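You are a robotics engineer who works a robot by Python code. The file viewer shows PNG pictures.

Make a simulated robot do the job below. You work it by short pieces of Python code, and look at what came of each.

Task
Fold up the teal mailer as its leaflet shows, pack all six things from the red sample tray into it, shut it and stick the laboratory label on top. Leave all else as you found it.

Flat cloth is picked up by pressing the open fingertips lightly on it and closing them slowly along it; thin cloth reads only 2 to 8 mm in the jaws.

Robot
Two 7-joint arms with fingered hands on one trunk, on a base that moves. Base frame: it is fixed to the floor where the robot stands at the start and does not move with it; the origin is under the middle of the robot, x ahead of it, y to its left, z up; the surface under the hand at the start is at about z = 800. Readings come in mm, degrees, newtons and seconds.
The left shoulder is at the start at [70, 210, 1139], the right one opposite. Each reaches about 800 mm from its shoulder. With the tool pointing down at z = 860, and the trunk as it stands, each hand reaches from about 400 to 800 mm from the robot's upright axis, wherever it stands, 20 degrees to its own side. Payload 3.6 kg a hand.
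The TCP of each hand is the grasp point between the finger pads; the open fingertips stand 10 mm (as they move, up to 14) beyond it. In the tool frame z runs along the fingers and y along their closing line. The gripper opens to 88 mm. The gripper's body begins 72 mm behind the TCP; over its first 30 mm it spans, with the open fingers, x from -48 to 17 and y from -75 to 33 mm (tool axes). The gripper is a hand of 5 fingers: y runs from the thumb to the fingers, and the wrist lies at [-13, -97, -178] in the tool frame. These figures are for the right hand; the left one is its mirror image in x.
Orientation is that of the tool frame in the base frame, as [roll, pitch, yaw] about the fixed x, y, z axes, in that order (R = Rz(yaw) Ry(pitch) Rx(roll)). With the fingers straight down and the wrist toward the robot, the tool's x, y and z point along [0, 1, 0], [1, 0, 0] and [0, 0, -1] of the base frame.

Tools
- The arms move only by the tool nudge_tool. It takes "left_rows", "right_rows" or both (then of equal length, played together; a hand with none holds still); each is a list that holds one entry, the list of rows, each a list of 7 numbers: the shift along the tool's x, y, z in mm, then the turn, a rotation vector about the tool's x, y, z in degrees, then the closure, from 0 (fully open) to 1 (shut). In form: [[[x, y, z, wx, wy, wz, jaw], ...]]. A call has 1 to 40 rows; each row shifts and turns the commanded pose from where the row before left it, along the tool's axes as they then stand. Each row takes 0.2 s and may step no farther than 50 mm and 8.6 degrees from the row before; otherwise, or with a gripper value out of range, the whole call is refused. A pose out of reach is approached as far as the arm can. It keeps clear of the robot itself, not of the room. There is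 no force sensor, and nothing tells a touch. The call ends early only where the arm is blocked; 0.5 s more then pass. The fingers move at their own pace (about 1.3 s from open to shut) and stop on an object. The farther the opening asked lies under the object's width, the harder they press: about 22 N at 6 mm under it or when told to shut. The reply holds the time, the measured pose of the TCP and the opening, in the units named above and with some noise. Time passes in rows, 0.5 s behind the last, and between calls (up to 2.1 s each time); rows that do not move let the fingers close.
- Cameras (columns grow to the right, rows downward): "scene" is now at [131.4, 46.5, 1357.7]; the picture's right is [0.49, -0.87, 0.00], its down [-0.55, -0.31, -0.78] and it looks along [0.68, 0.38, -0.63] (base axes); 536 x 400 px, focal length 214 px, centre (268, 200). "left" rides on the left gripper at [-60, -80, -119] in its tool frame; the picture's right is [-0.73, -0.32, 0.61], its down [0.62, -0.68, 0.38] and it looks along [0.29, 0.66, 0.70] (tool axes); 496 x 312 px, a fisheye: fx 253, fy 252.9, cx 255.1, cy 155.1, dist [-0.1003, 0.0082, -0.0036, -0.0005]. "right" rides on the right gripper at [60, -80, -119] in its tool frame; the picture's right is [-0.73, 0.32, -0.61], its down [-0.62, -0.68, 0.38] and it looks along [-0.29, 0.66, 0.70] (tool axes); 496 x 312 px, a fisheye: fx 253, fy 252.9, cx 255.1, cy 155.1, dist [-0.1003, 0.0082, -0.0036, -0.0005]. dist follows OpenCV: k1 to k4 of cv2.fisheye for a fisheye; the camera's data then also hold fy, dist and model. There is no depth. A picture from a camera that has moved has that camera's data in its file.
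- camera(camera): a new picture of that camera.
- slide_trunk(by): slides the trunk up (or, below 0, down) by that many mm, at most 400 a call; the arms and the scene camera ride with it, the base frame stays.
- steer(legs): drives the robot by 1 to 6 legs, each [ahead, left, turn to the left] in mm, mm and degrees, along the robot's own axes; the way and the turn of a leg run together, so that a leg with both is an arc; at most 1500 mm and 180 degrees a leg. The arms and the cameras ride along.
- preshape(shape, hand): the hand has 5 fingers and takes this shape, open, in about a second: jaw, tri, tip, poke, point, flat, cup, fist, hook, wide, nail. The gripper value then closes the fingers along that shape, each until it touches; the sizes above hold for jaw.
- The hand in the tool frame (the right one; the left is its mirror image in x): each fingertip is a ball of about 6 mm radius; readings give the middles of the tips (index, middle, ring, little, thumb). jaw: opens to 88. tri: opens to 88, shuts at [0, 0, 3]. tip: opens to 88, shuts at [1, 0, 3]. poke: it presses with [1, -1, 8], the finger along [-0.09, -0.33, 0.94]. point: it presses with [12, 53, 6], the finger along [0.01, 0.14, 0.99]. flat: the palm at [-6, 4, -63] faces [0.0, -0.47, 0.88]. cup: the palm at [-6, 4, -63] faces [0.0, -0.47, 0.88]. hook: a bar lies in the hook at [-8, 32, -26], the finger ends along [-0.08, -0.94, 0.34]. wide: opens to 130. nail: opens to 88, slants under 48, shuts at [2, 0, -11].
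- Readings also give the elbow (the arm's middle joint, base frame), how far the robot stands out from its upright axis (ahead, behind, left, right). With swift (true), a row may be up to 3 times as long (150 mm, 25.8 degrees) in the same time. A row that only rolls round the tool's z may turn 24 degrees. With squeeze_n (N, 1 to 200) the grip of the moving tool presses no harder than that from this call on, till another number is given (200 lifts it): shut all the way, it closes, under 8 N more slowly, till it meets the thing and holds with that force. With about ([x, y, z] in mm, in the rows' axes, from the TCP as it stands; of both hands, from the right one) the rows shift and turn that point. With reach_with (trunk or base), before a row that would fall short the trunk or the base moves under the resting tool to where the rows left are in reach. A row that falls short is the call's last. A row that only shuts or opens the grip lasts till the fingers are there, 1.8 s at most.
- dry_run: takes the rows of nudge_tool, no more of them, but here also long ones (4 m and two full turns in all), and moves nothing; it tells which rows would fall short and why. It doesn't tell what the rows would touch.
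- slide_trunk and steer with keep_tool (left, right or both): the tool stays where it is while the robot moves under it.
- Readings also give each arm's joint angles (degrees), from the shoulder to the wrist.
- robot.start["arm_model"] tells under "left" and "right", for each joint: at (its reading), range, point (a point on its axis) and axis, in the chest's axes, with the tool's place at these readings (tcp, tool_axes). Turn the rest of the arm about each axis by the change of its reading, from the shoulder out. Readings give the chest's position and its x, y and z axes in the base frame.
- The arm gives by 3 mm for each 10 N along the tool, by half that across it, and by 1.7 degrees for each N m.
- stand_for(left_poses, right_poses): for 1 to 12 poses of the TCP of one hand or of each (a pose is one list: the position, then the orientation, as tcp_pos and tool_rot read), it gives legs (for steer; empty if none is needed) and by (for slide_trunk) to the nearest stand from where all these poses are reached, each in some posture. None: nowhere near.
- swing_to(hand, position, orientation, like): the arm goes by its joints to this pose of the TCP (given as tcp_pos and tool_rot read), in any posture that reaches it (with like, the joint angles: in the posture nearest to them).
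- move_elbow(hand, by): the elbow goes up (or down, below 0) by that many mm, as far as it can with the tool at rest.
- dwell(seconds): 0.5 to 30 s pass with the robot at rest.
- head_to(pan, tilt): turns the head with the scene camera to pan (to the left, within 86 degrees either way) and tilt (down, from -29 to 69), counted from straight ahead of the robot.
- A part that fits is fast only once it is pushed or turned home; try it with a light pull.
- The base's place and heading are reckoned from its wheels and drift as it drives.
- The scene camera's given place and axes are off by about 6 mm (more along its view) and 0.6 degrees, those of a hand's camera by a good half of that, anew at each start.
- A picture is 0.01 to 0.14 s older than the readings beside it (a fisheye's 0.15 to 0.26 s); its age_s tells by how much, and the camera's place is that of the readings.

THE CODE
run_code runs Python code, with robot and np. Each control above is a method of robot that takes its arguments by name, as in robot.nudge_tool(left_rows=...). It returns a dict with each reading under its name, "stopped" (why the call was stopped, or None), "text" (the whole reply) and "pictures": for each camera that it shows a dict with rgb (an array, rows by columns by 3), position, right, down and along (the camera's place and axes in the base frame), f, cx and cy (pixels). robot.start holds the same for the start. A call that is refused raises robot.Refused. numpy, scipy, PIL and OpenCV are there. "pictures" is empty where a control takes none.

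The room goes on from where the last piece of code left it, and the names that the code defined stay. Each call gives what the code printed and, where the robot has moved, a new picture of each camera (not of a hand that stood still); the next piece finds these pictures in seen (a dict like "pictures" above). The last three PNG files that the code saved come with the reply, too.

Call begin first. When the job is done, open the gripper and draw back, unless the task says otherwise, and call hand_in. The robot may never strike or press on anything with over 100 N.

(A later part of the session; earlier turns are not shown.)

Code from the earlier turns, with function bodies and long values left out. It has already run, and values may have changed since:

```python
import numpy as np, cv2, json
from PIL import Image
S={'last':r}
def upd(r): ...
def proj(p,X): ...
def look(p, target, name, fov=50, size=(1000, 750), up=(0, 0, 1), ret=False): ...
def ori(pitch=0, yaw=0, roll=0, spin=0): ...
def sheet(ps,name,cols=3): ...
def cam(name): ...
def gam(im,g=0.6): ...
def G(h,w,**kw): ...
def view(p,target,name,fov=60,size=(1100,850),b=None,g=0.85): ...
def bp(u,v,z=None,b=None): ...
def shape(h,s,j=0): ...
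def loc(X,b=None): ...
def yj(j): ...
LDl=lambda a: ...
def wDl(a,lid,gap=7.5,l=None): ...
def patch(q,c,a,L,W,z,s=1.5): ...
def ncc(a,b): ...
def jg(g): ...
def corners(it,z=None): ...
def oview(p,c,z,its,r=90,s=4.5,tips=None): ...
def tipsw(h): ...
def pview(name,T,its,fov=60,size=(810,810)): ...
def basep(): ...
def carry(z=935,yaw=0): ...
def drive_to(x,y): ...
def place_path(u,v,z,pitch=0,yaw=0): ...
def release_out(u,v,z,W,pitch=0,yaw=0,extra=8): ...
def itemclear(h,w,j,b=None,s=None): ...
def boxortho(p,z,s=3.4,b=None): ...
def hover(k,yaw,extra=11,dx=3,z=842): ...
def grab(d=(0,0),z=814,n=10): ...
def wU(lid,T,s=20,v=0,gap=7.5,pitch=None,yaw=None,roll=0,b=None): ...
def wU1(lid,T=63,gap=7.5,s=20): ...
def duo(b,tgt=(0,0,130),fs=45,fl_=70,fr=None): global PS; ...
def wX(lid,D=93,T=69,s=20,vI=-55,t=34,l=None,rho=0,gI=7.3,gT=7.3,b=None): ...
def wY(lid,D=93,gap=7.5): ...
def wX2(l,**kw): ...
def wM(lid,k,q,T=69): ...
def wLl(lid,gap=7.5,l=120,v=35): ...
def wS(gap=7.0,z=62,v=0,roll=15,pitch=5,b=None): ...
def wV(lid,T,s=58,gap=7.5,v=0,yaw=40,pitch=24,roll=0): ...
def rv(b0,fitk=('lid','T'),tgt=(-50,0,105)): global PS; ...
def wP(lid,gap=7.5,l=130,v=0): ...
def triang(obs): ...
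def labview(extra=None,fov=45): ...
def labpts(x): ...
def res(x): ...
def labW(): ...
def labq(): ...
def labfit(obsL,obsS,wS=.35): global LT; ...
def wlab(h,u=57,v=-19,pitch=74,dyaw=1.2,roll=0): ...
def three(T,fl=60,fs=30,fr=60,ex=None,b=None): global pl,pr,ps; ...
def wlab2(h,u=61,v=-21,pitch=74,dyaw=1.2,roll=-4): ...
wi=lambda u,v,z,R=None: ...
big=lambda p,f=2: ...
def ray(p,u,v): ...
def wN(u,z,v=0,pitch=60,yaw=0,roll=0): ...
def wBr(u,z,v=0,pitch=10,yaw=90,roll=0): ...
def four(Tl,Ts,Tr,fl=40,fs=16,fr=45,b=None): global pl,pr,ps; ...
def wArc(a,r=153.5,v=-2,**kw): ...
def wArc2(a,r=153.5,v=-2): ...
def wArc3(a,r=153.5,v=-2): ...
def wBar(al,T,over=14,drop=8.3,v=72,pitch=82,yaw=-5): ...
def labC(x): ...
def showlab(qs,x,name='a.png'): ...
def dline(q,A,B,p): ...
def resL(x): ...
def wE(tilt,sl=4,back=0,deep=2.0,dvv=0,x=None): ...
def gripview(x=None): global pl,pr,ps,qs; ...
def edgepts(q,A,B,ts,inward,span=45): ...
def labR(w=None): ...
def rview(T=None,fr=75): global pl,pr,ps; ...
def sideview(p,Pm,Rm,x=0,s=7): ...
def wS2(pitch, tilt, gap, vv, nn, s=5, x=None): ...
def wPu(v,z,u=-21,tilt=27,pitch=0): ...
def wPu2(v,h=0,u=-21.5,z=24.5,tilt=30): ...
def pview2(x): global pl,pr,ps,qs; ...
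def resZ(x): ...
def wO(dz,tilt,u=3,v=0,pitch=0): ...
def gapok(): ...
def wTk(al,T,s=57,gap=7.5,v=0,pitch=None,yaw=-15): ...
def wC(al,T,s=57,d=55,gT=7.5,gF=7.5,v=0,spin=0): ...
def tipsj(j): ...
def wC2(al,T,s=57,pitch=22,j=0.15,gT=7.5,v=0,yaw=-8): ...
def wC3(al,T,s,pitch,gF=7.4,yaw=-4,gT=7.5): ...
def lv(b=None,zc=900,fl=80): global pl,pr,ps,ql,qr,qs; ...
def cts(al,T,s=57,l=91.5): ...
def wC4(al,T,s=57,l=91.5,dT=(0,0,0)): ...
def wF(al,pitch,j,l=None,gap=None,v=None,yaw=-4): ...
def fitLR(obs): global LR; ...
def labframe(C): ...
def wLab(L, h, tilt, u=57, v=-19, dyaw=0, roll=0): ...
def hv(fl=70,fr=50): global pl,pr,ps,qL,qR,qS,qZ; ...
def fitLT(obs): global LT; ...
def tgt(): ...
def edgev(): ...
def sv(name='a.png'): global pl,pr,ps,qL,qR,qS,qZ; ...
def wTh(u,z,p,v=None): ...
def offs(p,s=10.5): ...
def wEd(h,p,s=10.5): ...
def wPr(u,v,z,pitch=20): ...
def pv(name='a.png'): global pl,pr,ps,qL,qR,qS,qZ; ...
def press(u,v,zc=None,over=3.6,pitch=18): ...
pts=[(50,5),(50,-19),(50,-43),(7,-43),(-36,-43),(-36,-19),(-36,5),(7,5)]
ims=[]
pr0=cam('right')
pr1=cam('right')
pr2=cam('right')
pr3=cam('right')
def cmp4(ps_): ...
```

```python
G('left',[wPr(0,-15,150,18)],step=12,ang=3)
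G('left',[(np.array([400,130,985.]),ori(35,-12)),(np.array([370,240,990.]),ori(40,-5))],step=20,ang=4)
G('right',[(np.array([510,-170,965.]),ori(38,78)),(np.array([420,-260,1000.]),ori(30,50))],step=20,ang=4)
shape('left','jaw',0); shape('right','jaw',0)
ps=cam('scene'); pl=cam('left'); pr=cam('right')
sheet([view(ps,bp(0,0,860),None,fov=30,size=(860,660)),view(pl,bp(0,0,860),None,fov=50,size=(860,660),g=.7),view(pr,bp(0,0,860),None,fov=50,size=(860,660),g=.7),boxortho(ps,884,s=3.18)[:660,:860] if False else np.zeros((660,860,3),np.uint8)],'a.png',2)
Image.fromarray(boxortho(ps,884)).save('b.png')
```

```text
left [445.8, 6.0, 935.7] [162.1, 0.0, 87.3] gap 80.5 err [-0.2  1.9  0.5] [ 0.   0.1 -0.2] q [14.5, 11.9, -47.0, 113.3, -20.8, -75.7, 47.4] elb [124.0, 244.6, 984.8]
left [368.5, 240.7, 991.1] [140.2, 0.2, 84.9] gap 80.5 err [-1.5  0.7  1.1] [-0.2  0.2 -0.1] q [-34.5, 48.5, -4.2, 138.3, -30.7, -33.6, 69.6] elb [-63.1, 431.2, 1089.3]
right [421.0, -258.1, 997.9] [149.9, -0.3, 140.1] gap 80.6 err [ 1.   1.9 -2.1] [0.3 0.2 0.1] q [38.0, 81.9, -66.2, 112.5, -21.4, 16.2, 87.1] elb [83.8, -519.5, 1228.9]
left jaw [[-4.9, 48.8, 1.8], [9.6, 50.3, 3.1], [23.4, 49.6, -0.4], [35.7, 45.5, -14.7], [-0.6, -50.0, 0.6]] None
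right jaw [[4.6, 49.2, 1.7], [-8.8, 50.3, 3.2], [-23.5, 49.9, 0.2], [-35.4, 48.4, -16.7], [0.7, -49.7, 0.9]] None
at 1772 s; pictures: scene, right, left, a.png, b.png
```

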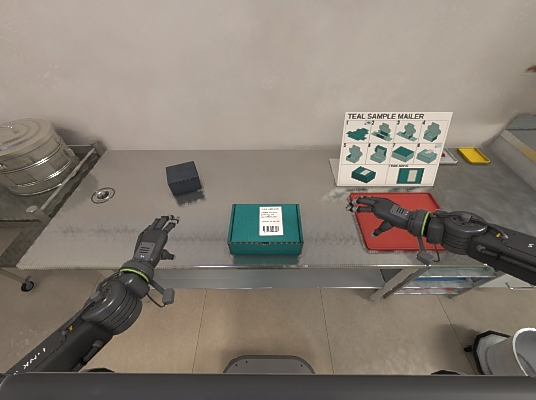

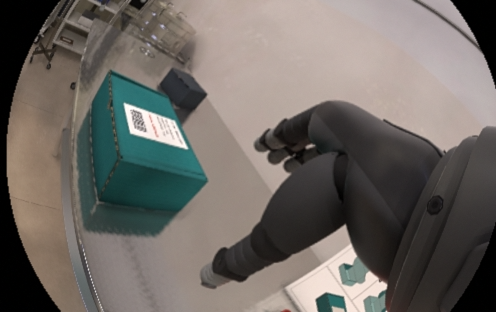

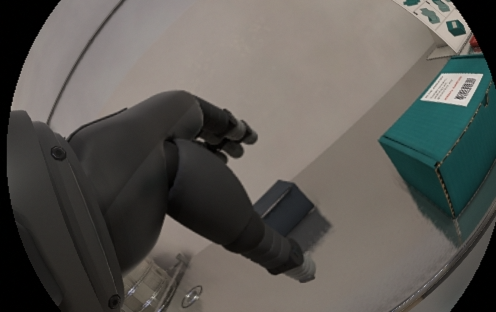

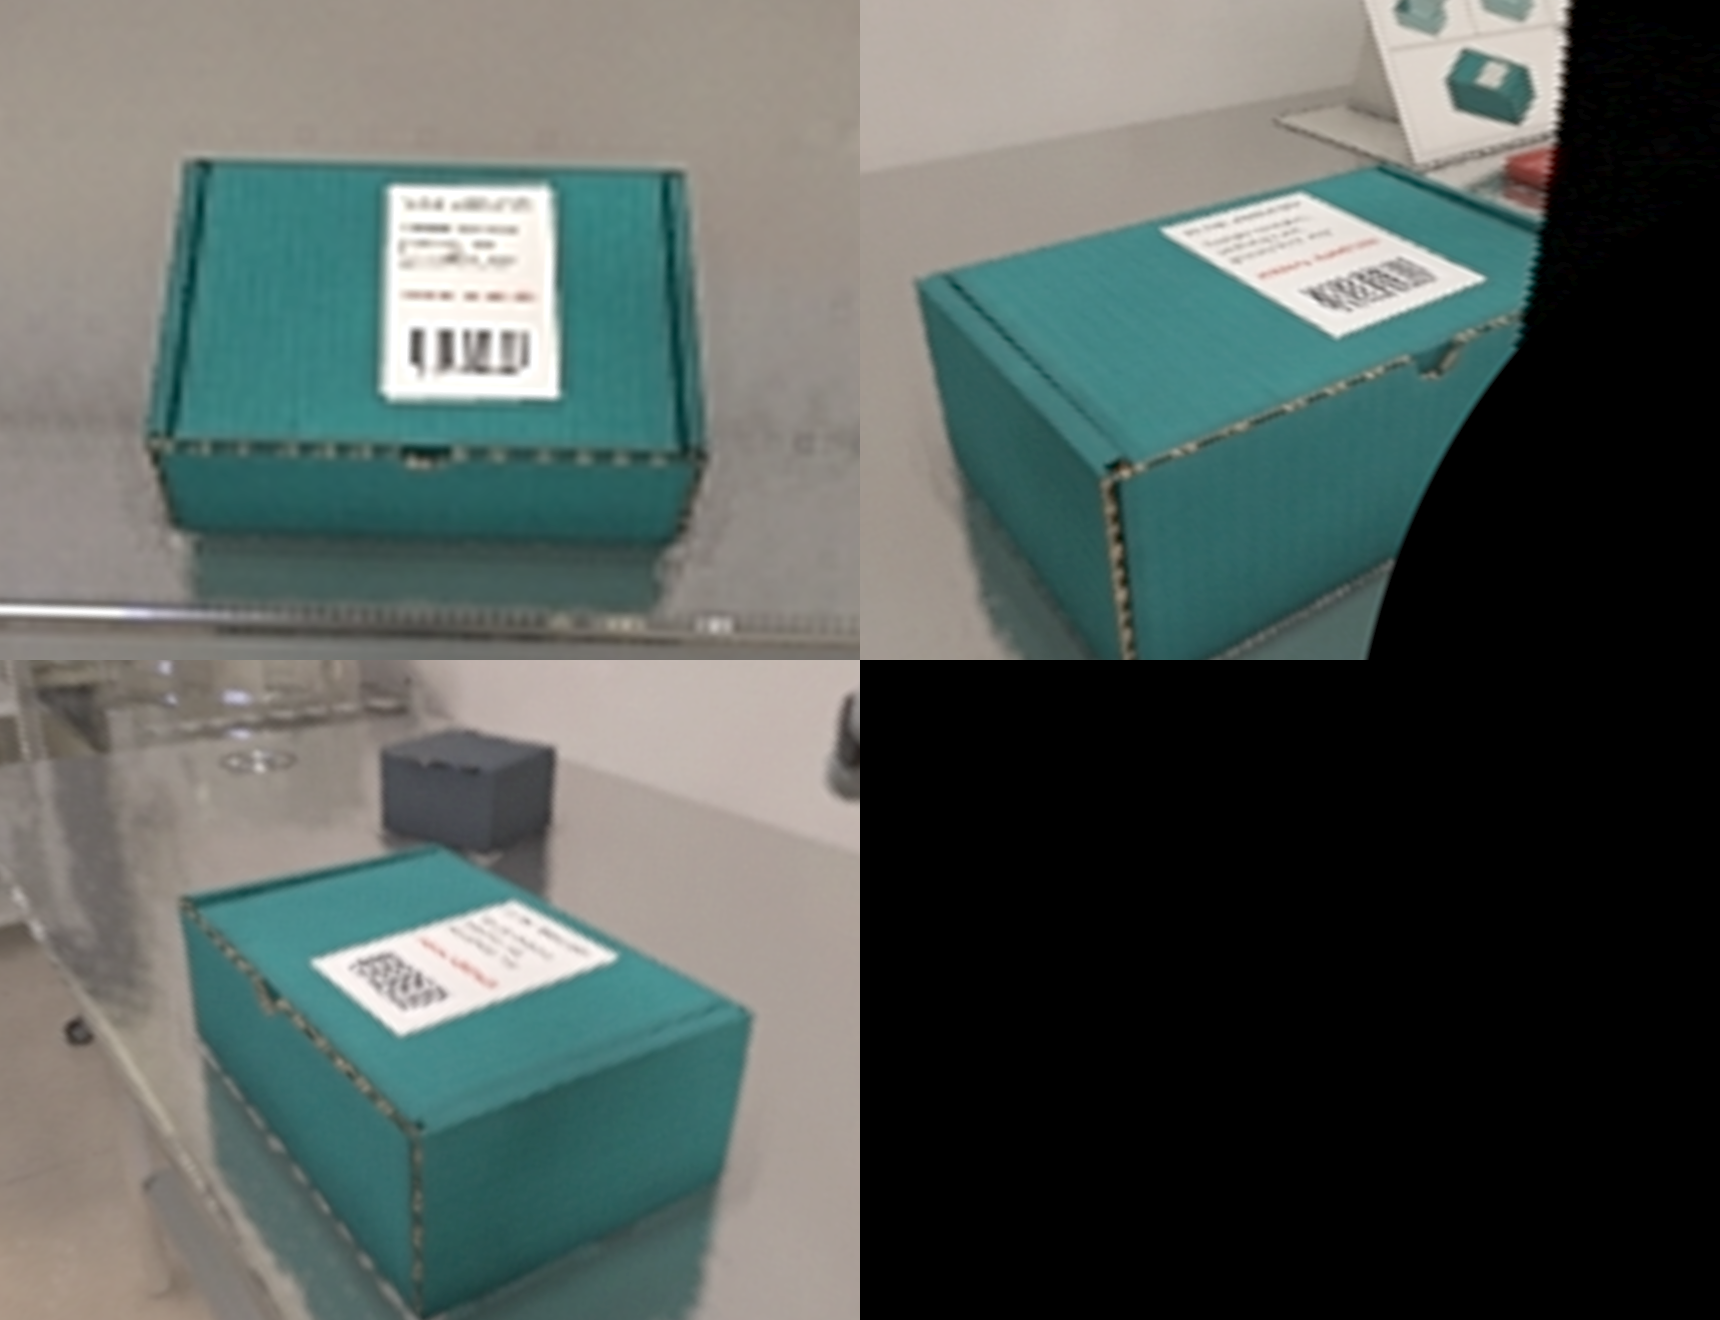

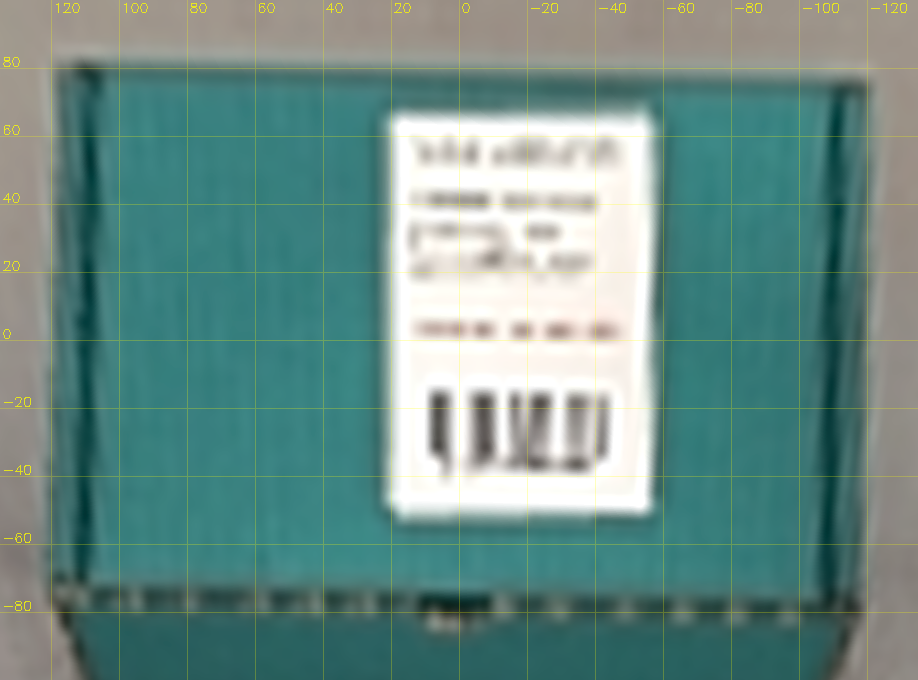

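```python
G('right',[(np.array([290,-330,1000.]),ori(35,30))],step=20,ang=4)
upd(robot.dwell(seconds=6)); ps=cam('scene'); p0_=robot.start['pictures']['scene']
def tableortho(p,z=801,s=0.9):
    xs=np.arange(1000,300,-1/s); ys=np.arange(800,-1000,-1/s); Y,X=np.meshgrid(ys,xs); P=np.stack([X,Y,np.full_like(X,z)],-1); uv=proj(p,P).astype(np.float32)
    im=cv2.remap(np.ascontiguousarray(p['rgb']),uv[...,0],uv[...,1],cv2.INTER_CUBIC).copy(); ov=im.copy()
    for x in range(400,1000,100): cv2.line(ov,(0,int((1000-x)*s)),(im.shape[1],int((1000-x)*s)),(255,255,0),1)
    for y in range(-900,800,100): cv2.line(ov,(int((800-y)*s),0),(int((800-y)*s),im.shape[0]),(255,255,0),1)
    return cv2.addWeighted(im,.75,ov,.25,0)
sheet([tableortho(p0_),tableortho(ps)],'a.png',1)
```

```text
right [290.9, -327.4, 998.7] [144.9, -0.2, 119.8] gap 88.0 err [ 0.9  2.6 -1.3] [ 0.2  0.  -0.2] q [18.3, 107.4, -80.0, 131.1, 77.1, 38.6, -13.5] elb [13.1, -522.6, 1337.3]
at 1781 s; pictures: scene, right, a.png
```

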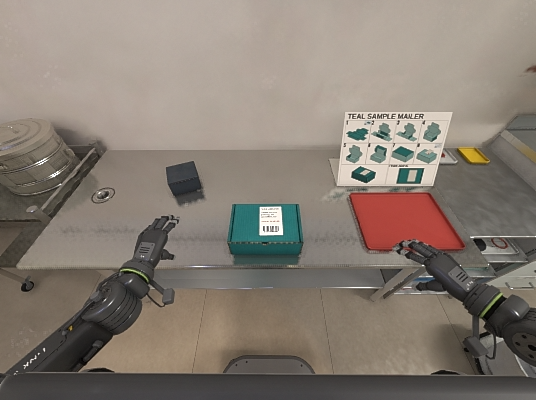

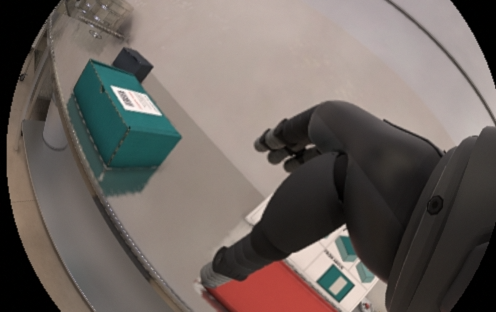

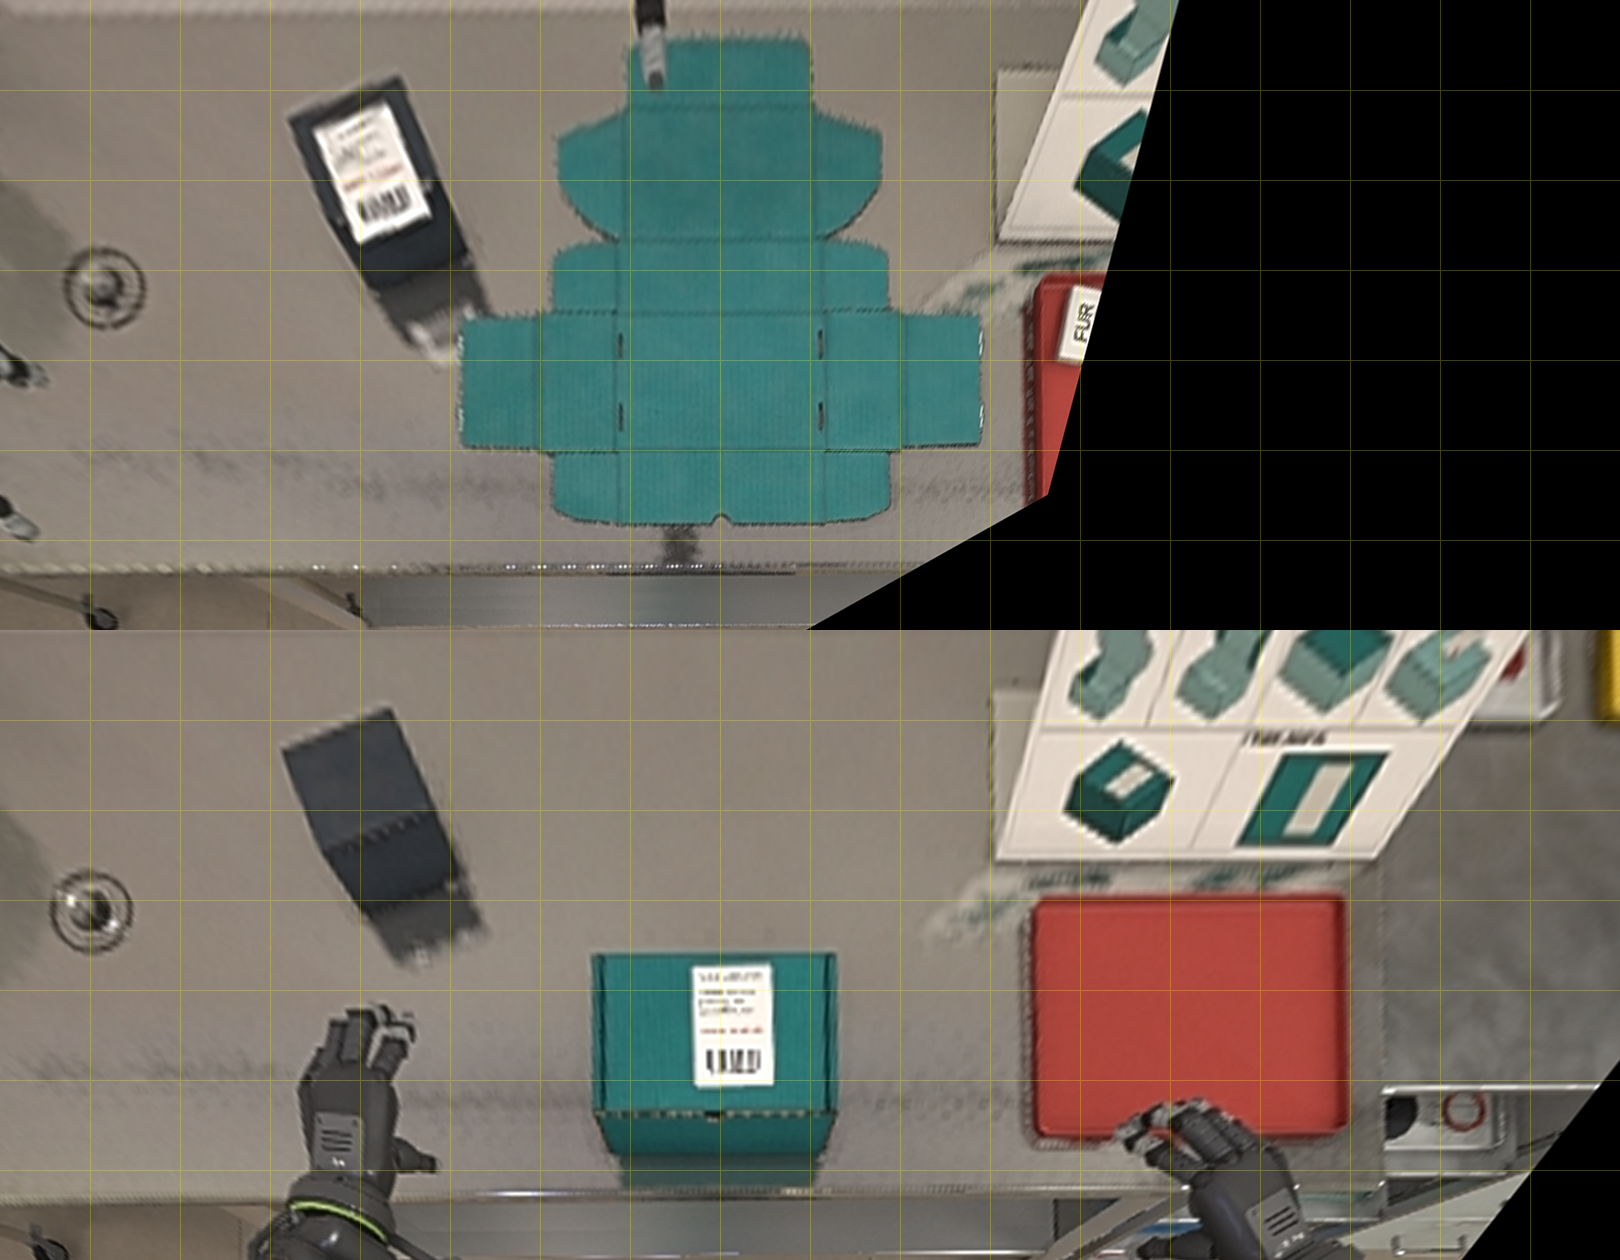

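Request:
hand_in()

```text
Handed in.
```

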